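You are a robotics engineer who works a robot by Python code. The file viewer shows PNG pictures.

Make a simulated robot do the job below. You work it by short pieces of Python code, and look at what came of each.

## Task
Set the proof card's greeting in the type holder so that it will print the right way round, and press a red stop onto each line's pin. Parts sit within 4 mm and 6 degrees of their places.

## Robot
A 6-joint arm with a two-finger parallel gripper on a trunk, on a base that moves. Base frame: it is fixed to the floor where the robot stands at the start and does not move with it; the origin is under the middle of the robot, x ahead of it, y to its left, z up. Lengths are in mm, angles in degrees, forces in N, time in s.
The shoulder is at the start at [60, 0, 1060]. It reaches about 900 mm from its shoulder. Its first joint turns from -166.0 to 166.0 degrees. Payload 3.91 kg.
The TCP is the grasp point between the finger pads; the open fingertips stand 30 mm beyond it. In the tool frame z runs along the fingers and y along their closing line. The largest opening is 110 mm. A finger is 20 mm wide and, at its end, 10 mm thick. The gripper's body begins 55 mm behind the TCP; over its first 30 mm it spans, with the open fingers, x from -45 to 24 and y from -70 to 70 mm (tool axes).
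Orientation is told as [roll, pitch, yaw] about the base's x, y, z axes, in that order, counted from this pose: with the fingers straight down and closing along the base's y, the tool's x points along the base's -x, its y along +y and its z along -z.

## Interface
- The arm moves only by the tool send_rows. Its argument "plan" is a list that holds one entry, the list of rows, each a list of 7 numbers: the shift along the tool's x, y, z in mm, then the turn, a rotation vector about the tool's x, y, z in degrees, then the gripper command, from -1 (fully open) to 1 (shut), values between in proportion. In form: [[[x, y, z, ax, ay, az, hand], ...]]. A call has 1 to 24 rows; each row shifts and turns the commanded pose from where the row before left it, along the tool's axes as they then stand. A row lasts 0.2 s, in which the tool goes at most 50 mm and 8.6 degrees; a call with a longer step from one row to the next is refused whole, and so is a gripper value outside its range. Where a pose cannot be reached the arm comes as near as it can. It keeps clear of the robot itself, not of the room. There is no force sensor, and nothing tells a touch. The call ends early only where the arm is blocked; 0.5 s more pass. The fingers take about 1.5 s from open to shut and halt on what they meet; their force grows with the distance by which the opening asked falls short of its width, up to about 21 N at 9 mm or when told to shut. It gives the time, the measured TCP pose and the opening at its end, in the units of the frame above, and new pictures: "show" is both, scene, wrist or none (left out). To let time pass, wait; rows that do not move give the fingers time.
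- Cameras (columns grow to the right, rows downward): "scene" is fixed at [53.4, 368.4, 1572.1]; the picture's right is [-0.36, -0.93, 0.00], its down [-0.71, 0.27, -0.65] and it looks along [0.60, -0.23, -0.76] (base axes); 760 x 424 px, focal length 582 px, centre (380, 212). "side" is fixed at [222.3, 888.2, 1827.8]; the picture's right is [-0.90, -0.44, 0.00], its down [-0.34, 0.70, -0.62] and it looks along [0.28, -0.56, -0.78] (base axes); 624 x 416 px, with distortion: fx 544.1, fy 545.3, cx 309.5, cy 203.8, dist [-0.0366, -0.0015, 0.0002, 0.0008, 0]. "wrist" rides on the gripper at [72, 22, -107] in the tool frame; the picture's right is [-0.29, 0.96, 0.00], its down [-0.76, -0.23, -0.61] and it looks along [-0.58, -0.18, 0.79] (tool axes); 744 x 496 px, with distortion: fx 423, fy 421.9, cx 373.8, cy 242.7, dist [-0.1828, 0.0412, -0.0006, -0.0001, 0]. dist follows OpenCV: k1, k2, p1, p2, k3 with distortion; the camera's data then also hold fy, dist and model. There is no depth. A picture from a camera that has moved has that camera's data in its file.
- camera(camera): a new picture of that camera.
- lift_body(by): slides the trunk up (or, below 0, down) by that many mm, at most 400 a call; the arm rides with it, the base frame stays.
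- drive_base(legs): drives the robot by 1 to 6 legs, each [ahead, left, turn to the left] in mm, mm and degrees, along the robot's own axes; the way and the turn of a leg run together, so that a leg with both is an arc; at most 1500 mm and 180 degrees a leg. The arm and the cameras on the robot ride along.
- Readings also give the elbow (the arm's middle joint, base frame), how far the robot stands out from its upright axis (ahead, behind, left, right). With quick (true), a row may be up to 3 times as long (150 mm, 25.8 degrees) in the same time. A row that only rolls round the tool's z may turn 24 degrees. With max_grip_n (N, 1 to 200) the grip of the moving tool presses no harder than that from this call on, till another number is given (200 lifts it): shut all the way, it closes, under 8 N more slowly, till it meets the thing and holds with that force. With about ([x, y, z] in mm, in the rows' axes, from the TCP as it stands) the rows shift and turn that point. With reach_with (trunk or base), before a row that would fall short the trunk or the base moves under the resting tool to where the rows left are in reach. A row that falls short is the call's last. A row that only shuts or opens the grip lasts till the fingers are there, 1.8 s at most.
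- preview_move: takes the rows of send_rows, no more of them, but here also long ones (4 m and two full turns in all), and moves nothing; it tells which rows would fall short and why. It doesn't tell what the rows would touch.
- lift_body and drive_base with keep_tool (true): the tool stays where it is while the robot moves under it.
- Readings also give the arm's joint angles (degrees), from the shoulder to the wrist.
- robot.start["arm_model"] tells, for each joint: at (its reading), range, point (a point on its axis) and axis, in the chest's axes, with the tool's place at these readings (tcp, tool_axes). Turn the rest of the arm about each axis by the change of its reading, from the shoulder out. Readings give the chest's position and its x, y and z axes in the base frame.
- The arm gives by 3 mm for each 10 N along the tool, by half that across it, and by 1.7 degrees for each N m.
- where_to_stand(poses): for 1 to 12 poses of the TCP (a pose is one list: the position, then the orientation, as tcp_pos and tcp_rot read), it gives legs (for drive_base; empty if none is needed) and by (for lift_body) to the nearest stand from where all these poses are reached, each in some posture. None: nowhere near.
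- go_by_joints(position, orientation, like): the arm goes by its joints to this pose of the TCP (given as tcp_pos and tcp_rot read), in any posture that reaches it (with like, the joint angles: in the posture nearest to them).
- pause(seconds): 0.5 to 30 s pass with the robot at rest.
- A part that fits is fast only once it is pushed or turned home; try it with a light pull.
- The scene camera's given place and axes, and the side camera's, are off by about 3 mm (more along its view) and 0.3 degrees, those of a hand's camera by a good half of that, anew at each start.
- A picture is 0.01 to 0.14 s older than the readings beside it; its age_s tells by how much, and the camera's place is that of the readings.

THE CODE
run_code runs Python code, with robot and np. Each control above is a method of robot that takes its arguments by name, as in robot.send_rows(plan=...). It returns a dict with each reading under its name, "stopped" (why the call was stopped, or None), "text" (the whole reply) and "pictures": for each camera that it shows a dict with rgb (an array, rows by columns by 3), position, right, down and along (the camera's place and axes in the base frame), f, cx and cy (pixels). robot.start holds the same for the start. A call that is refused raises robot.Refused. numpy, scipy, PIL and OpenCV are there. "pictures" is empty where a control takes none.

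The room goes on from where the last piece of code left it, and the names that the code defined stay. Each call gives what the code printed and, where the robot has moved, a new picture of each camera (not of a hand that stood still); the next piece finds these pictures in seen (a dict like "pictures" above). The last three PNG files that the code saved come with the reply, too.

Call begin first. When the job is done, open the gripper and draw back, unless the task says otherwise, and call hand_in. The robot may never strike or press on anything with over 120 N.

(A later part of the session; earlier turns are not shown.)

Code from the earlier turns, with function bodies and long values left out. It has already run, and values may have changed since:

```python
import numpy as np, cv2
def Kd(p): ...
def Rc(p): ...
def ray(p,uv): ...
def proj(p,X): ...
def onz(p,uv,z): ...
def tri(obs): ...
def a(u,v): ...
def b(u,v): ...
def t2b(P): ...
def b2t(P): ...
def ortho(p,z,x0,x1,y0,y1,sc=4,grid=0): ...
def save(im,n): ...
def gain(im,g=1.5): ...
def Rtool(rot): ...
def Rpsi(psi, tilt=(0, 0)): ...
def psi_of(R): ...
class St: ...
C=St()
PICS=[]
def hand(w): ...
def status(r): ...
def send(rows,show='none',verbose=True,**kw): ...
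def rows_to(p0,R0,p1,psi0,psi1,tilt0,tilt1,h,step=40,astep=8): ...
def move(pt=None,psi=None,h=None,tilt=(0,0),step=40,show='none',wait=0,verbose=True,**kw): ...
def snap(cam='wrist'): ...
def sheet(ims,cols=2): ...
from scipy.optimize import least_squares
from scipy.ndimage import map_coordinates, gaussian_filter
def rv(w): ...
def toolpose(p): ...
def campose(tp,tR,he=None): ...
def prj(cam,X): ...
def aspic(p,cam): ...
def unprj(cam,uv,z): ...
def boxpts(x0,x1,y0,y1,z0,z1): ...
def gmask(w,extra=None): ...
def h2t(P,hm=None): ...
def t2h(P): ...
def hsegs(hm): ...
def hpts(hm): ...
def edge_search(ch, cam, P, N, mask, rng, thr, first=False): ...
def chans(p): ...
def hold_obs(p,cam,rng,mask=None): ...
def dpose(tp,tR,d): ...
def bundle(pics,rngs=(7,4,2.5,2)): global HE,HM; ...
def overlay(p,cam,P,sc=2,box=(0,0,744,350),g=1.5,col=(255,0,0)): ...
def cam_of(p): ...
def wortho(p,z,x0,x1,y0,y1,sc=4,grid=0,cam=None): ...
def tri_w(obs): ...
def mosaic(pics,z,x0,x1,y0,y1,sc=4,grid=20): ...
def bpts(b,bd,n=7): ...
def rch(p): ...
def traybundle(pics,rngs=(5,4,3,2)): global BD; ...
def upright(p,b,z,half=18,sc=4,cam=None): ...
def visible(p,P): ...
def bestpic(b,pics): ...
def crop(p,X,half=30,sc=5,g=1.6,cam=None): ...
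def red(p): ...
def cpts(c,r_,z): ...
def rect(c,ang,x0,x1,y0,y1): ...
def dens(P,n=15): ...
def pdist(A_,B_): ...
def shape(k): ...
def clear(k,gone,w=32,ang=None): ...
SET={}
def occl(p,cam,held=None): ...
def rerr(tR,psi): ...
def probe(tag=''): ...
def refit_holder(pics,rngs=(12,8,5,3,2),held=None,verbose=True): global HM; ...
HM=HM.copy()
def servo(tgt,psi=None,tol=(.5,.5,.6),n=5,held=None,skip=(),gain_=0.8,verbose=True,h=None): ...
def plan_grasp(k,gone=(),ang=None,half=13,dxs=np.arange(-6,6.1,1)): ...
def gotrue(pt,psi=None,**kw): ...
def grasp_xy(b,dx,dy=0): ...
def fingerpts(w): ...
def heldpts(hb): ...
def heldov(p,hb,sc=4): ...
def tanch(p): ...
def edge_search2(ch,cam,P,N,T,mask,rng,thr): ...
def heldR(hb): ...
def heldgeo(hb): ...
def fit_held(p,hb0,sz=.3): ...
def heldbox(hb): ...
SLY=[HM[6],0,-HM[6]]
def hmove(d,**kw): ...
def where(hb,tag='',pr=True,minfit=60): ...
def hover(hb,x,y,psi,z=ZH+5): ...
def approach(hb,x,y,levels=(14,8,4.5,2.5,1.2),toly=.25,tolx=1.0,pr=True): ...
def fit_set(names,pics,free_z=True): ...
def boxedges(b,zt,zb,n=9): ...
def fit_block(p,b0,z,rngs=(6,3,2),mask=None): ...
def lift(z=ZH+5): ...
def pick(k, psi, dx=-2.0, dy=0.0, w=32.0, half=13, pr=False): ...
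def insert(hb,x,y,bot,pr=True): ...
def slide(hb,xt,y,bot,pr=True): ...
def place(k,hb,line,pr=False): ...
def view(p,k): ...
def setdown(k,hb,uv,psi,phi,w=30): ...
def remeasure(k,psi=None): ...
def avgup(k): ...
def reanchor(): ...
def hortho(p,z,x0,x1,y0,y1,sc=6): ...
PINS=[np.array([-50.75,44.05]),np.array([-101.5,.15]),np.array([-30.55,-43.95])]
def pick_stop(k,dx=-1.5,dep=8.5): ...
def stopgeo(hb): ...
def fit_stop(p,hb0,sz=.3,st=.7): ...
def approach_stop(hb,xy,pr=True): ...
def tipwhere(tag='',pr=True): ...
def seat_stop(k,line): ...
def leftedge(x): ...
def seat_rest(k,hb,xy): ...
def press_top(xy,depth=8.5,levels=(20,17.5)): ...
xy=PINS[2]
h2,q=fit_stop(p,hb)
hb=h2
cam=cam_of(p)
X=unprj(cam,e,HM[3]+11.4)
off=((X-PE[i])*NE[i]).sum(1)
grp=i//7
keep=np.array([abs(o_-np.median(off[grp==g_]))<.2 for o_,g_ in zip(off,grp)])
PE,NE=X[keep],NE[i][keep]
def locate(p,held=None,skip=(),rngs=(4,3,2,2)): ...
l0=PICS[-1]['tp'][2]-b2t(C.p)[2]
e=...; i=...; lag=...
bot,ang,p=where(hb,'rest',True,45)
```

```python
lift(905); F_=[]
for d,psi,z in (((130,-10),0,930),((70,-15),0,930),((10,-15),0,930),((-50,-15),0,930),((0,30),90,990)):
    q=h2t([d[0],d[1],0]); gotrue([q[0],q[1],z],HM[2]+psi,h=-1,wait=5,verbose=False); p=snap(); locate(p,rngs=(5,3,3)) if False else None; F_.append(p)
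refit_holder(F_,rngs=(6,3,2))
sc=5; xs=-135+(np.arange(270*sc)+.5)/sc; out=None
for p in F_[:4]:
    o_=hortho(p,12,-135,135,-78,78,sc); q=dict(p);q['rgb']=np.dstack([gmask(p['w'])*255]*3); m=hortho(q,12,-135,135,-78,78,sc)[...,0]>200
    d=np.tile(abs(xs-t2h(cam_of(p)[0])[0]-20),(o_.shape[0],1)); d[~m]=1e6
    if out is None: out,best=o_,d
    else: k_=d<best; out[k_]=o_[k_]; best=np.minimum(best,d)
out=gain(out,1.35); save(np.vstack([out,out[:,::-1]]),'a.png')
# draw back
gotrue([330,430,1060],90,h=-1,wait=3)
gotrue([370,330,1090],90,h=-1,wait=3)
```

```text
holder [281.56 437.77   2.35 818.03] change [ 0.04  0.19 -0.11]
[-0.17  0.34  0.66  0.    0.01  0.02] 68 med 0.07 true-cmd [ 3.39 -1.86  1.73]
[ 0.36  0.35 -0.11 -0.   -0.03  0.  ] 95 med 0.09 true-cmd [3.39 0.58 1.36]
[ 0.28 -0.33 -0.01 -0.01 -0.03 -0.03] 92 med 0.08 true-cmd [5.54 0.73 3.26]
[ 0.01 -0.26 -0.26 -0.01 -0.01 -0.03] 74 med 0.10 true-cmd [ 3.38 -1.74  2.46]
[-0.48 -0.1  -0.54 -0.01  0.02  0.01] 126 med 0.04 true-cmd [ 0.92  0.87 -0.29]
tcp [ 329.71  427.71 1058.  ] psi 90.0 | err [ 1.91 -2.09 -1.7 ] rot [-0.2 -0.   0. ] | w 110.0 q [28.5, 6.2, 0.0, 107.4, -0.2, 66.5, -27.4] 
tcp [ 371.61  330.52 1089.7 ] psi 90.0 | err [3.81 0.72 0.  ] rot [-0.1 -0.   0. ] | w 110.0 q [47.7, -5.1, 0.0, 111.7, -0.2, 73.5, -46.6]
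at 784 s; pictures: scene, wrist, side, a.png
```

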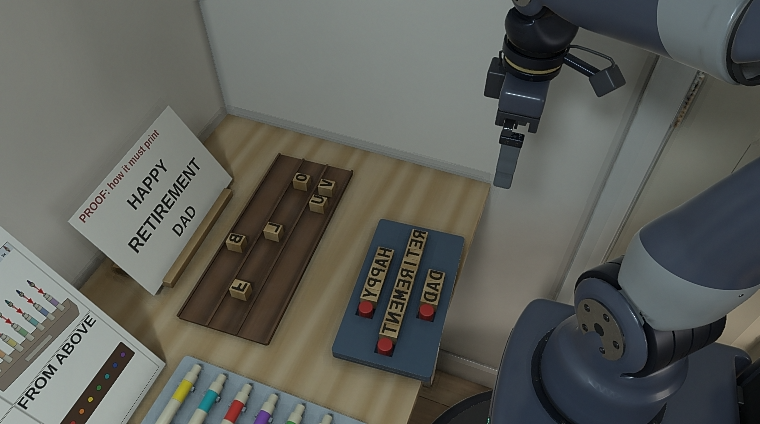

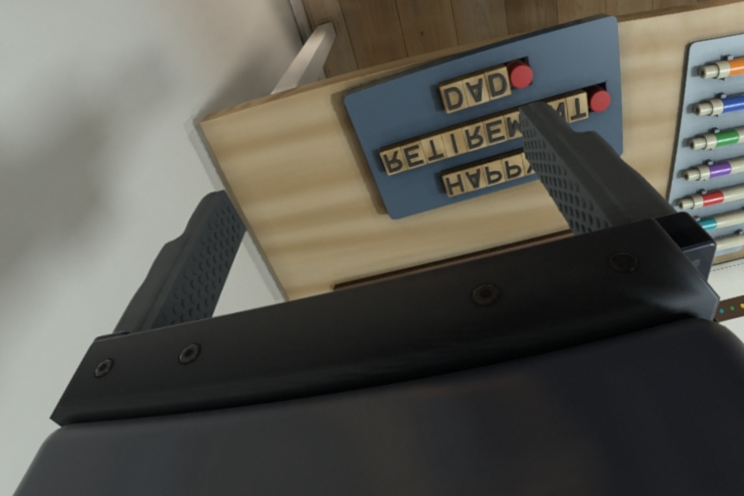

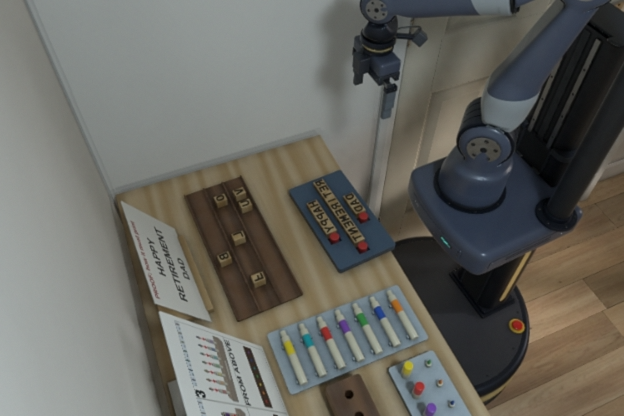

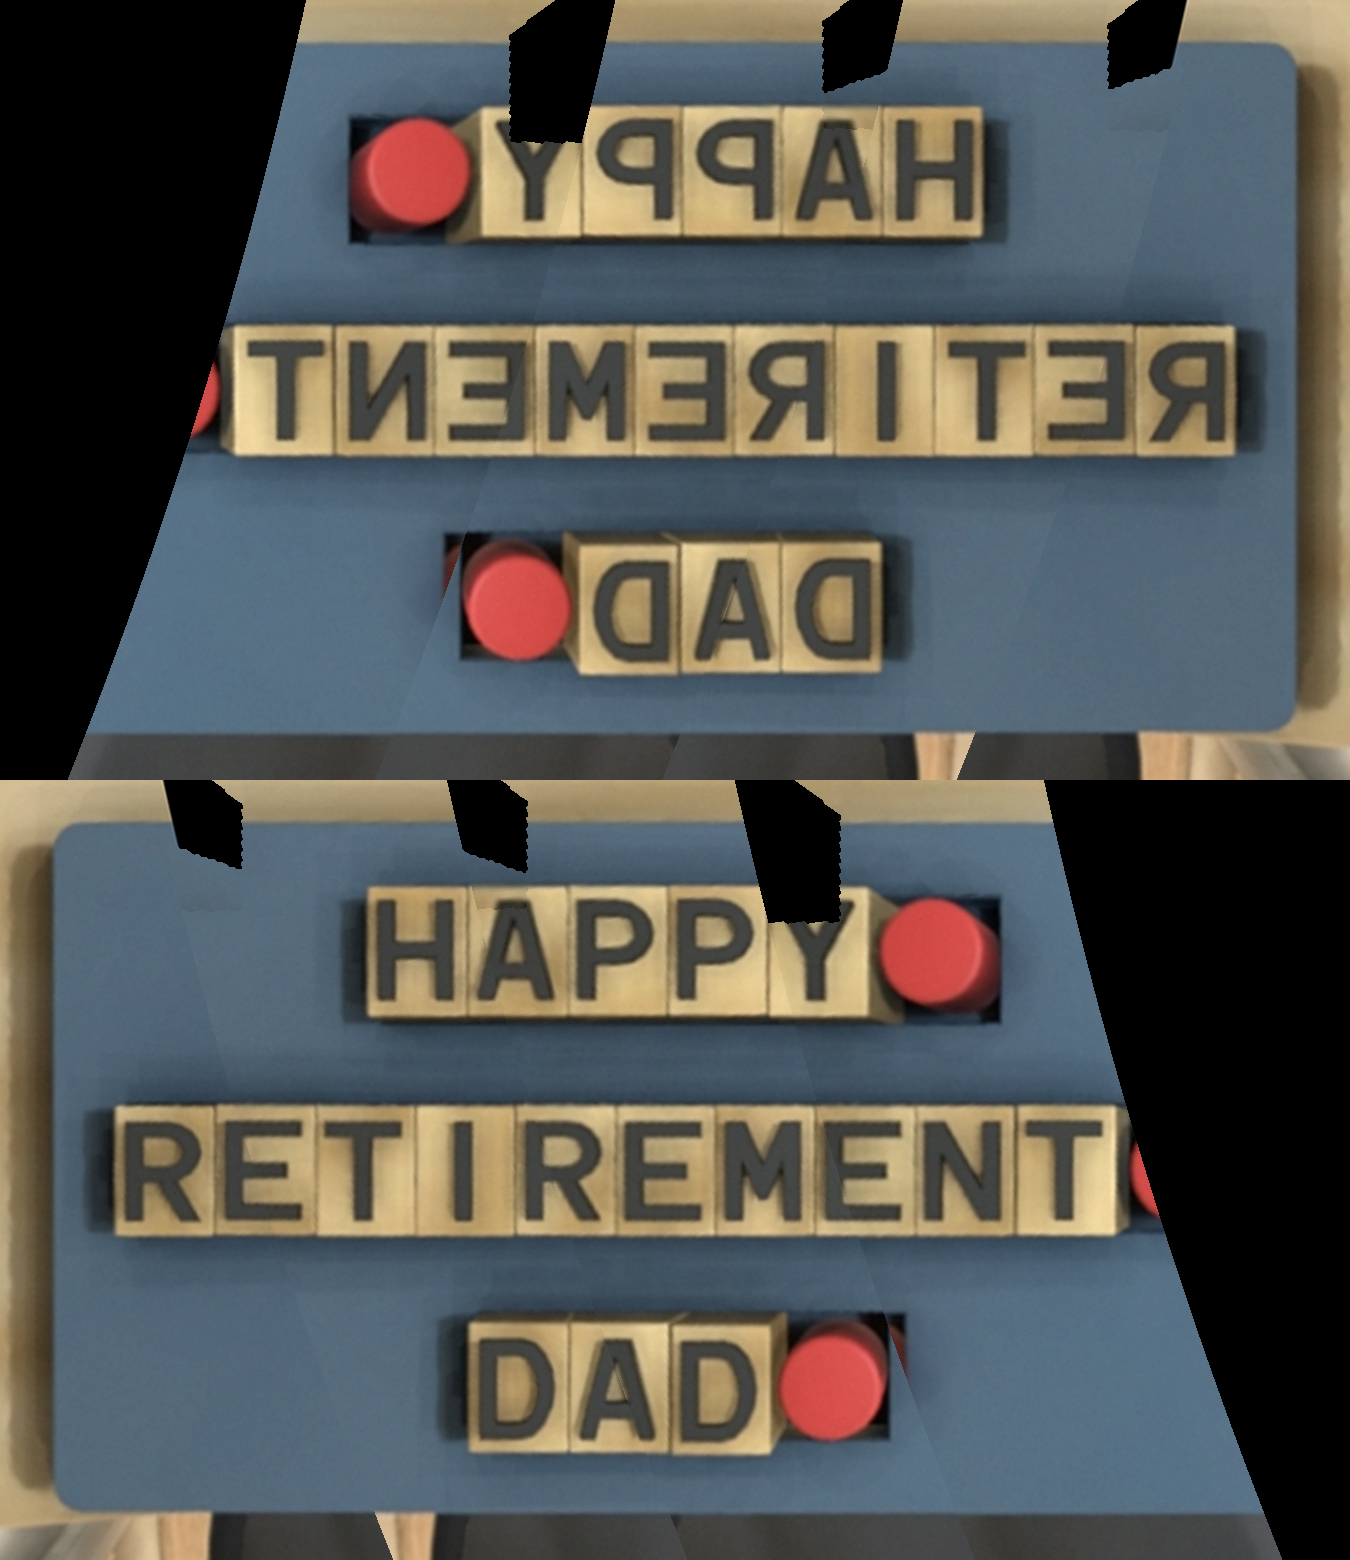

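```python
def locate(p,held=None,skip=(),rngs=(5,3,2,2)):
    b_=toolpose(p); d=np.zeros(6); PH=hpts(HM)[0]
    for rng in rngs:
        cam=campose(*dpose(*b_,d)); i,E,N=hold_obs(p,cam,rng,occl(p,cam,held)); P=PH[i]
        def f(d):
            r_=((prj(campose(*dpose(*b_,d)),P)-E)*N).sum(1)/(.3*rng)
            return np.r_[np.sign(r_)*np.sqrt(np.log1p(r_**2*2)/2),d/np.array([.6,.6,.6,.07,.07,.07])]
        sol=least_squares(f,d); d=sol.x
    p['d']=d; r_=((prj(campose(*dpose(*b_,d)),P)-E)*N).sum(1)
    p['fit']=(len(P),0,round(float(np.median(abs(r_))),2)); p['sd']=np.sqrt(np.diag(np.linalg.inv(sol.jac.T@sol.jac)))[:3]
    p['tp'],p['tR']=dpose(*b_,d); return p['tp'],p['tR']
def tipw(tag=''):
    p=snap(); tp,tR=locate(p); t=t2h(tp+tR@[0,0,30]); assert p['fit'][0]>25 and p['fit'][2]<.4,p['fit']
    xs=np.arange(64,100,.1); cam=cam_of(p); prof=0
    for y in (-12,-11.5,11.5,12):
        uv=prj(cam,h2t(np.c_[xs,0*xs+y,0*xs+11.4])); prof=prof+map_coordinates(rch(p),[uv[:,1],uv[:,0]],order=1)
    dd=gaussian_filter(prof,3)-gaussian_filter(prof,15); s1=xs[(xs>67)&(xs<75)][dd[(xs>67)&(xs<75)].argmin()]
    print(tag,'tip',t,p['fit'],'sd',p['sd'],'seam E|T at %.1f'%s1); return t,s1
gotrue([370,430,1000],HM[2],h=hand(1),verbose=False)
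q=h2t([128,0,0]); gotrue([q[0],q[1],885],wait=3,verbose=False)
t,s0=tipw()
for z in (17,9,4):
    hmove((np.array([126.5,0,z])-t)*[.8,.8,1],step=15); t,s0=tipw()
for i in range(14):
    hmove([-.6,0,(4-t[2])*.4]); t,s1=tipw('push')
    if s0-s1>=1.05 or t[0]<120.5: break
hmove([4,0,0]); t,s1=tipw('back')
hmove([0,0,35],step=15)
```

```text
tip [127.01  -1.64  38.14] (67, 0, 0.06) sd [0.12 0.12 0.14] seam E|T at 72.3
 tip [126.46  -0.52  16.88] (68, 0, 0.08) sd [0.1  0.1  0.11] seam E|T at 69.1
 tip [126.42   1.17   8.49] (63, 0, 0.08) sd [0.1  0.09 0.1 ] seam E|T at 67.6
 tip [126.09   0.1    4.55] (62, 0, 0.06) sd [0.09 0.09 0.1 ] seam E|T at 67.1
push tip [126.36  -0.16   3.51] (63, 0, 0.08) sd [0.09 0.09 0.1 ] seam E|T at 67.4
push tip [125.38   0.35   3.57] (63, 0, 0.1) sd [0.09 0.09 0.1 ] seam E|T at 72.1
push tip [125.     0.83   3.71] (63, 0, 0.08) sd [0.09 0.09 0.1 ] seam E|T at 72.1
push tip [123.81  -0.17   3.62] (65, 0, 0.08) sd [0.09 0.09 0.09] seam E|T at 72.1
push tip [123.01   0.31   4.95] (64, 0, 0.06) sd [0.1  0.09 0.1 ] seam E|T at 72.1
push tip [122.92  -0.61   4.17] (64, 0, 0.09) sd [0.1  0.09 0.1 ] seam E|T at 72.1
push tip [123.02  -0.24   3.82] (64, 0, 0.09) sd [0.09 0.09 0.09] seam E|T at 72.1
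push tip [123.02  -0.22   3.83] (64, 0, 0.1) sd [0.1  0.09 0.09] seam E|T at 72.1
push tip [122.7   -0.13   3.73] (64, 0, 0.06) sd [0.09 0.09 0.09] seam E|T at 72.1
push tip [120.5   -0.22   4.24] (66, 0, 0.1) sd [0.1  0.09 0.09] seam E|T at 70.1
push tip [119.78   0.36   4.61] (65, 0, 0.1) sd [0.1  0.09 0.09] seam E|T at 69.3
back tip [124.01  -0.14   4.13] (65, 0, 0.11) sd [0.09 0.09 0.1 ] seam E|T at 69.4
at 798 s; pictures: scene, wrist, side
```

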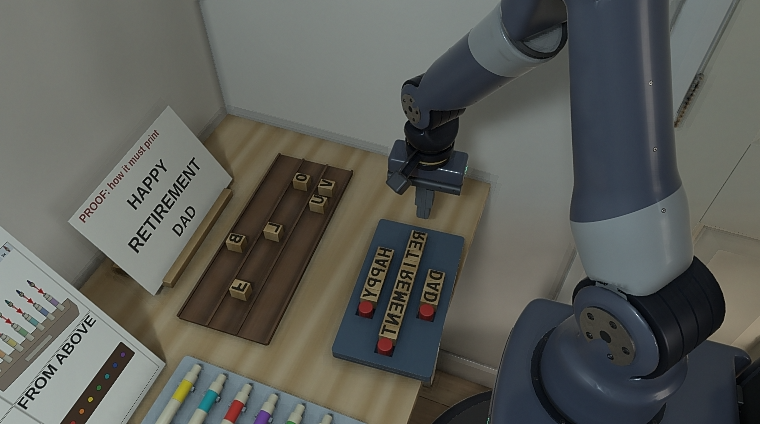

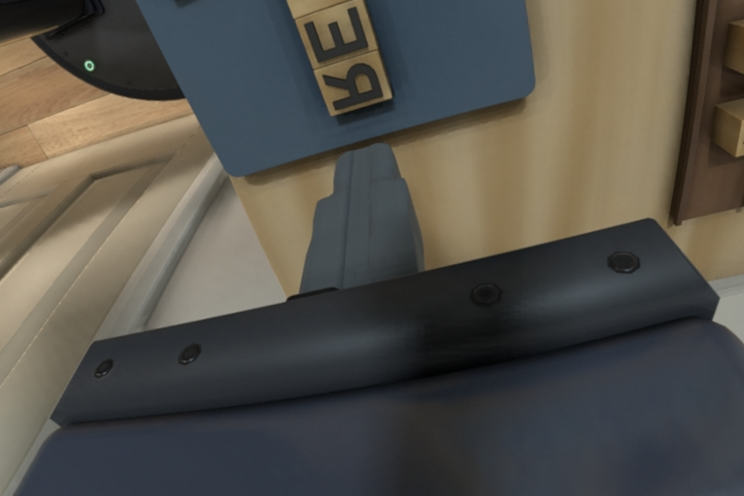

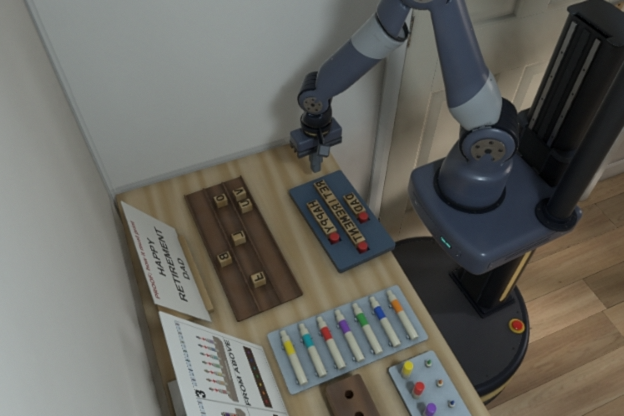

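```python
lift(905); F_=[]
for d,psi,z in (((120,-15),0,930),((50,-15),0,930),((-20,-15),0,930),((-90,-15),0,930),((50,20),90,930),((-50,20),90,930)):
    q=h2t([d[0],d[1],0]); gotrue([q[0],q[1],z],HM[2]+psi,h=-1,wait=5,verbose=False); F_.append(snap())
refit_holder(F_,rngs=(6,3,2),verbose=False)
out=None
for p in F_[:4]:
    o_=hortho(p,12,-135,135,-78,78,sc); q=dict(p);q['rgb']=np.dstack([gmask(p['w'])*255]*3); m=hortho(q,12,-135,135,-78,78,sc)[...,0]>200
    d=np.tile(abs(xs-t2h(cam_of(p)[0])[0]-30),(o_.shape[0],1)); d[~m]=1e6
    if out is None: out,best=o_,d
    else: k_=d<best; out[k_]=o_[k_]; best=np.minimum(best,d)
save(gain(out,1.35),'a.png')
save(sheet([gain(p['rgb'][:290],1.4) for p in F_[4:]],2),'b.png')
gotrue([330,430,1060],90,h=-1,wait=3,verbose=False)
gotrue([370,330,1090],90,h=-1,wait=3)
r=robot.pause(seconds=3)
```

```text
holder [282.03 437.44   2.4  818.03] change [ 0.47 -0.33  0.04]
tcp [ 367.63  328.45 1092.6 ] psi 89.7 | err [-0.17 -1.35  2.9 ] rot [ 0.1 -0.3 -0.3] | w 110.0 q [47.5, -6.3, 0.0, 112.2, -0.1, 73.8, -46.2]
at 816 s; pictures: scene, wrist, side, a.png, b.png
```

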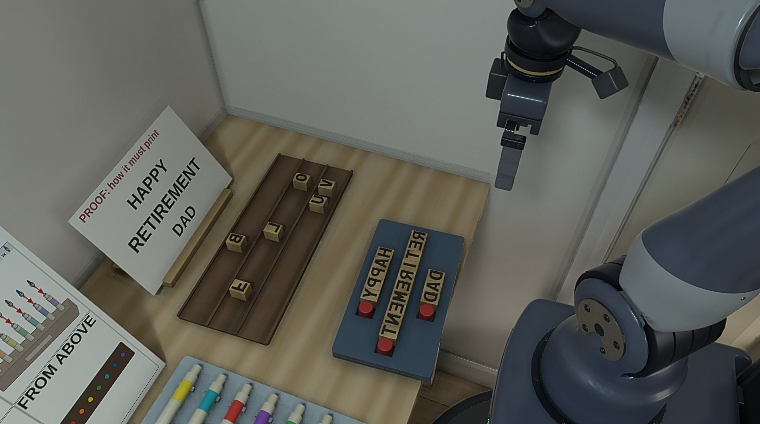

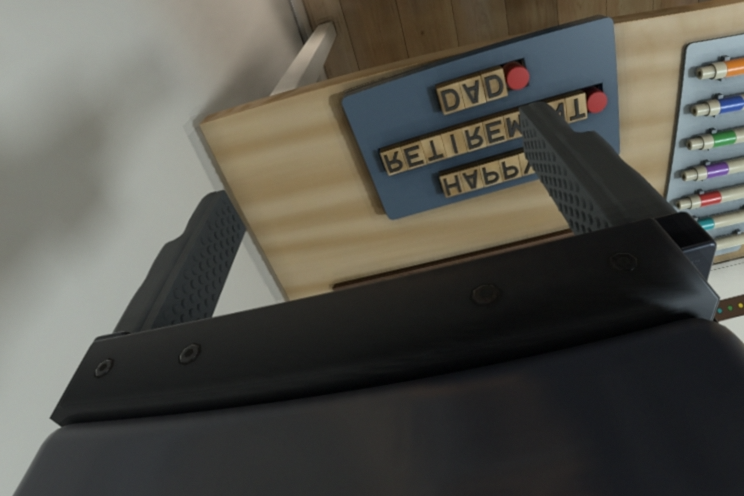

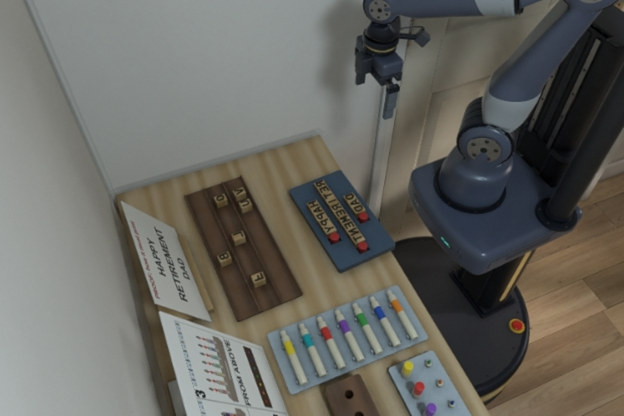

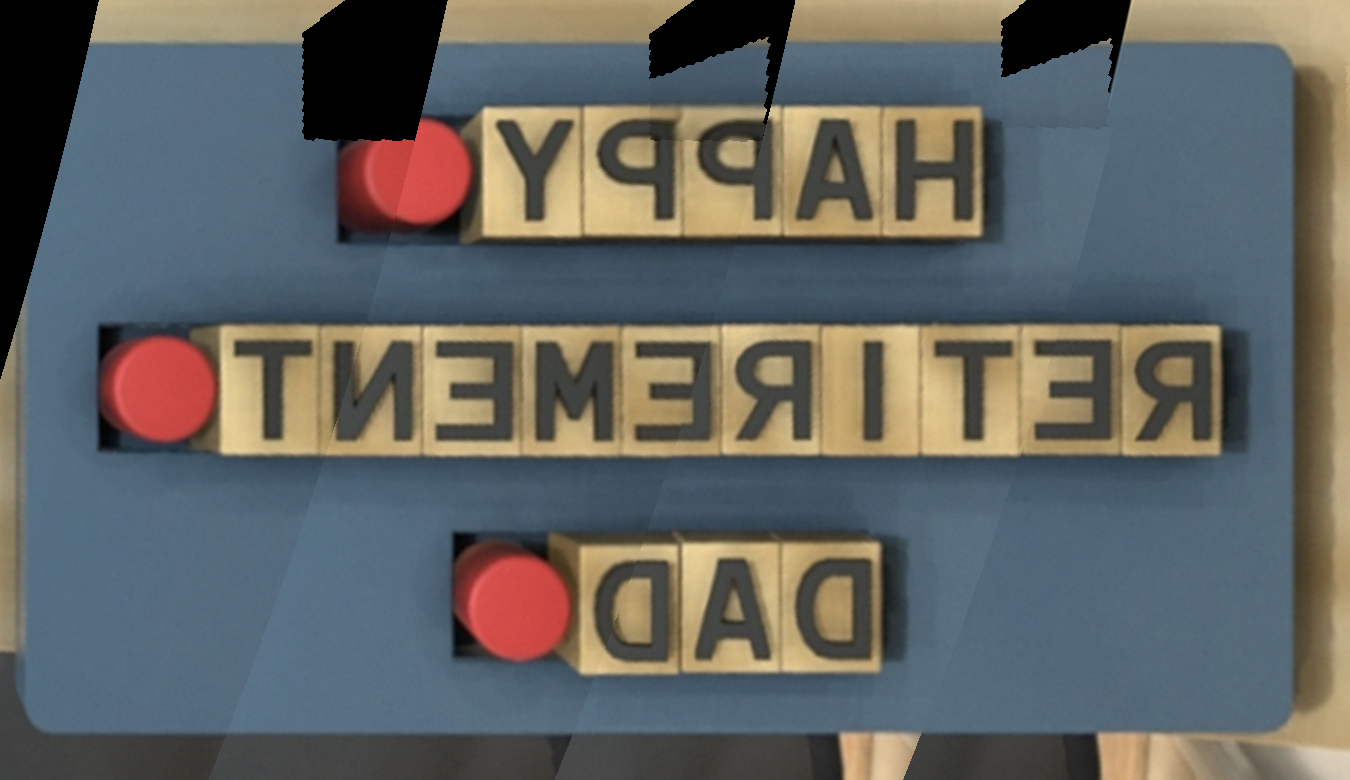

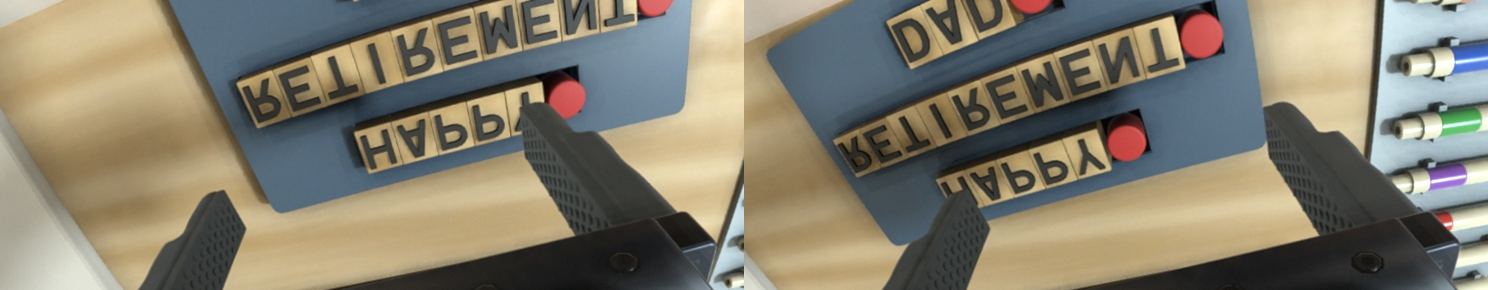

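Request:
hand_in()

```text
Handed in.
```

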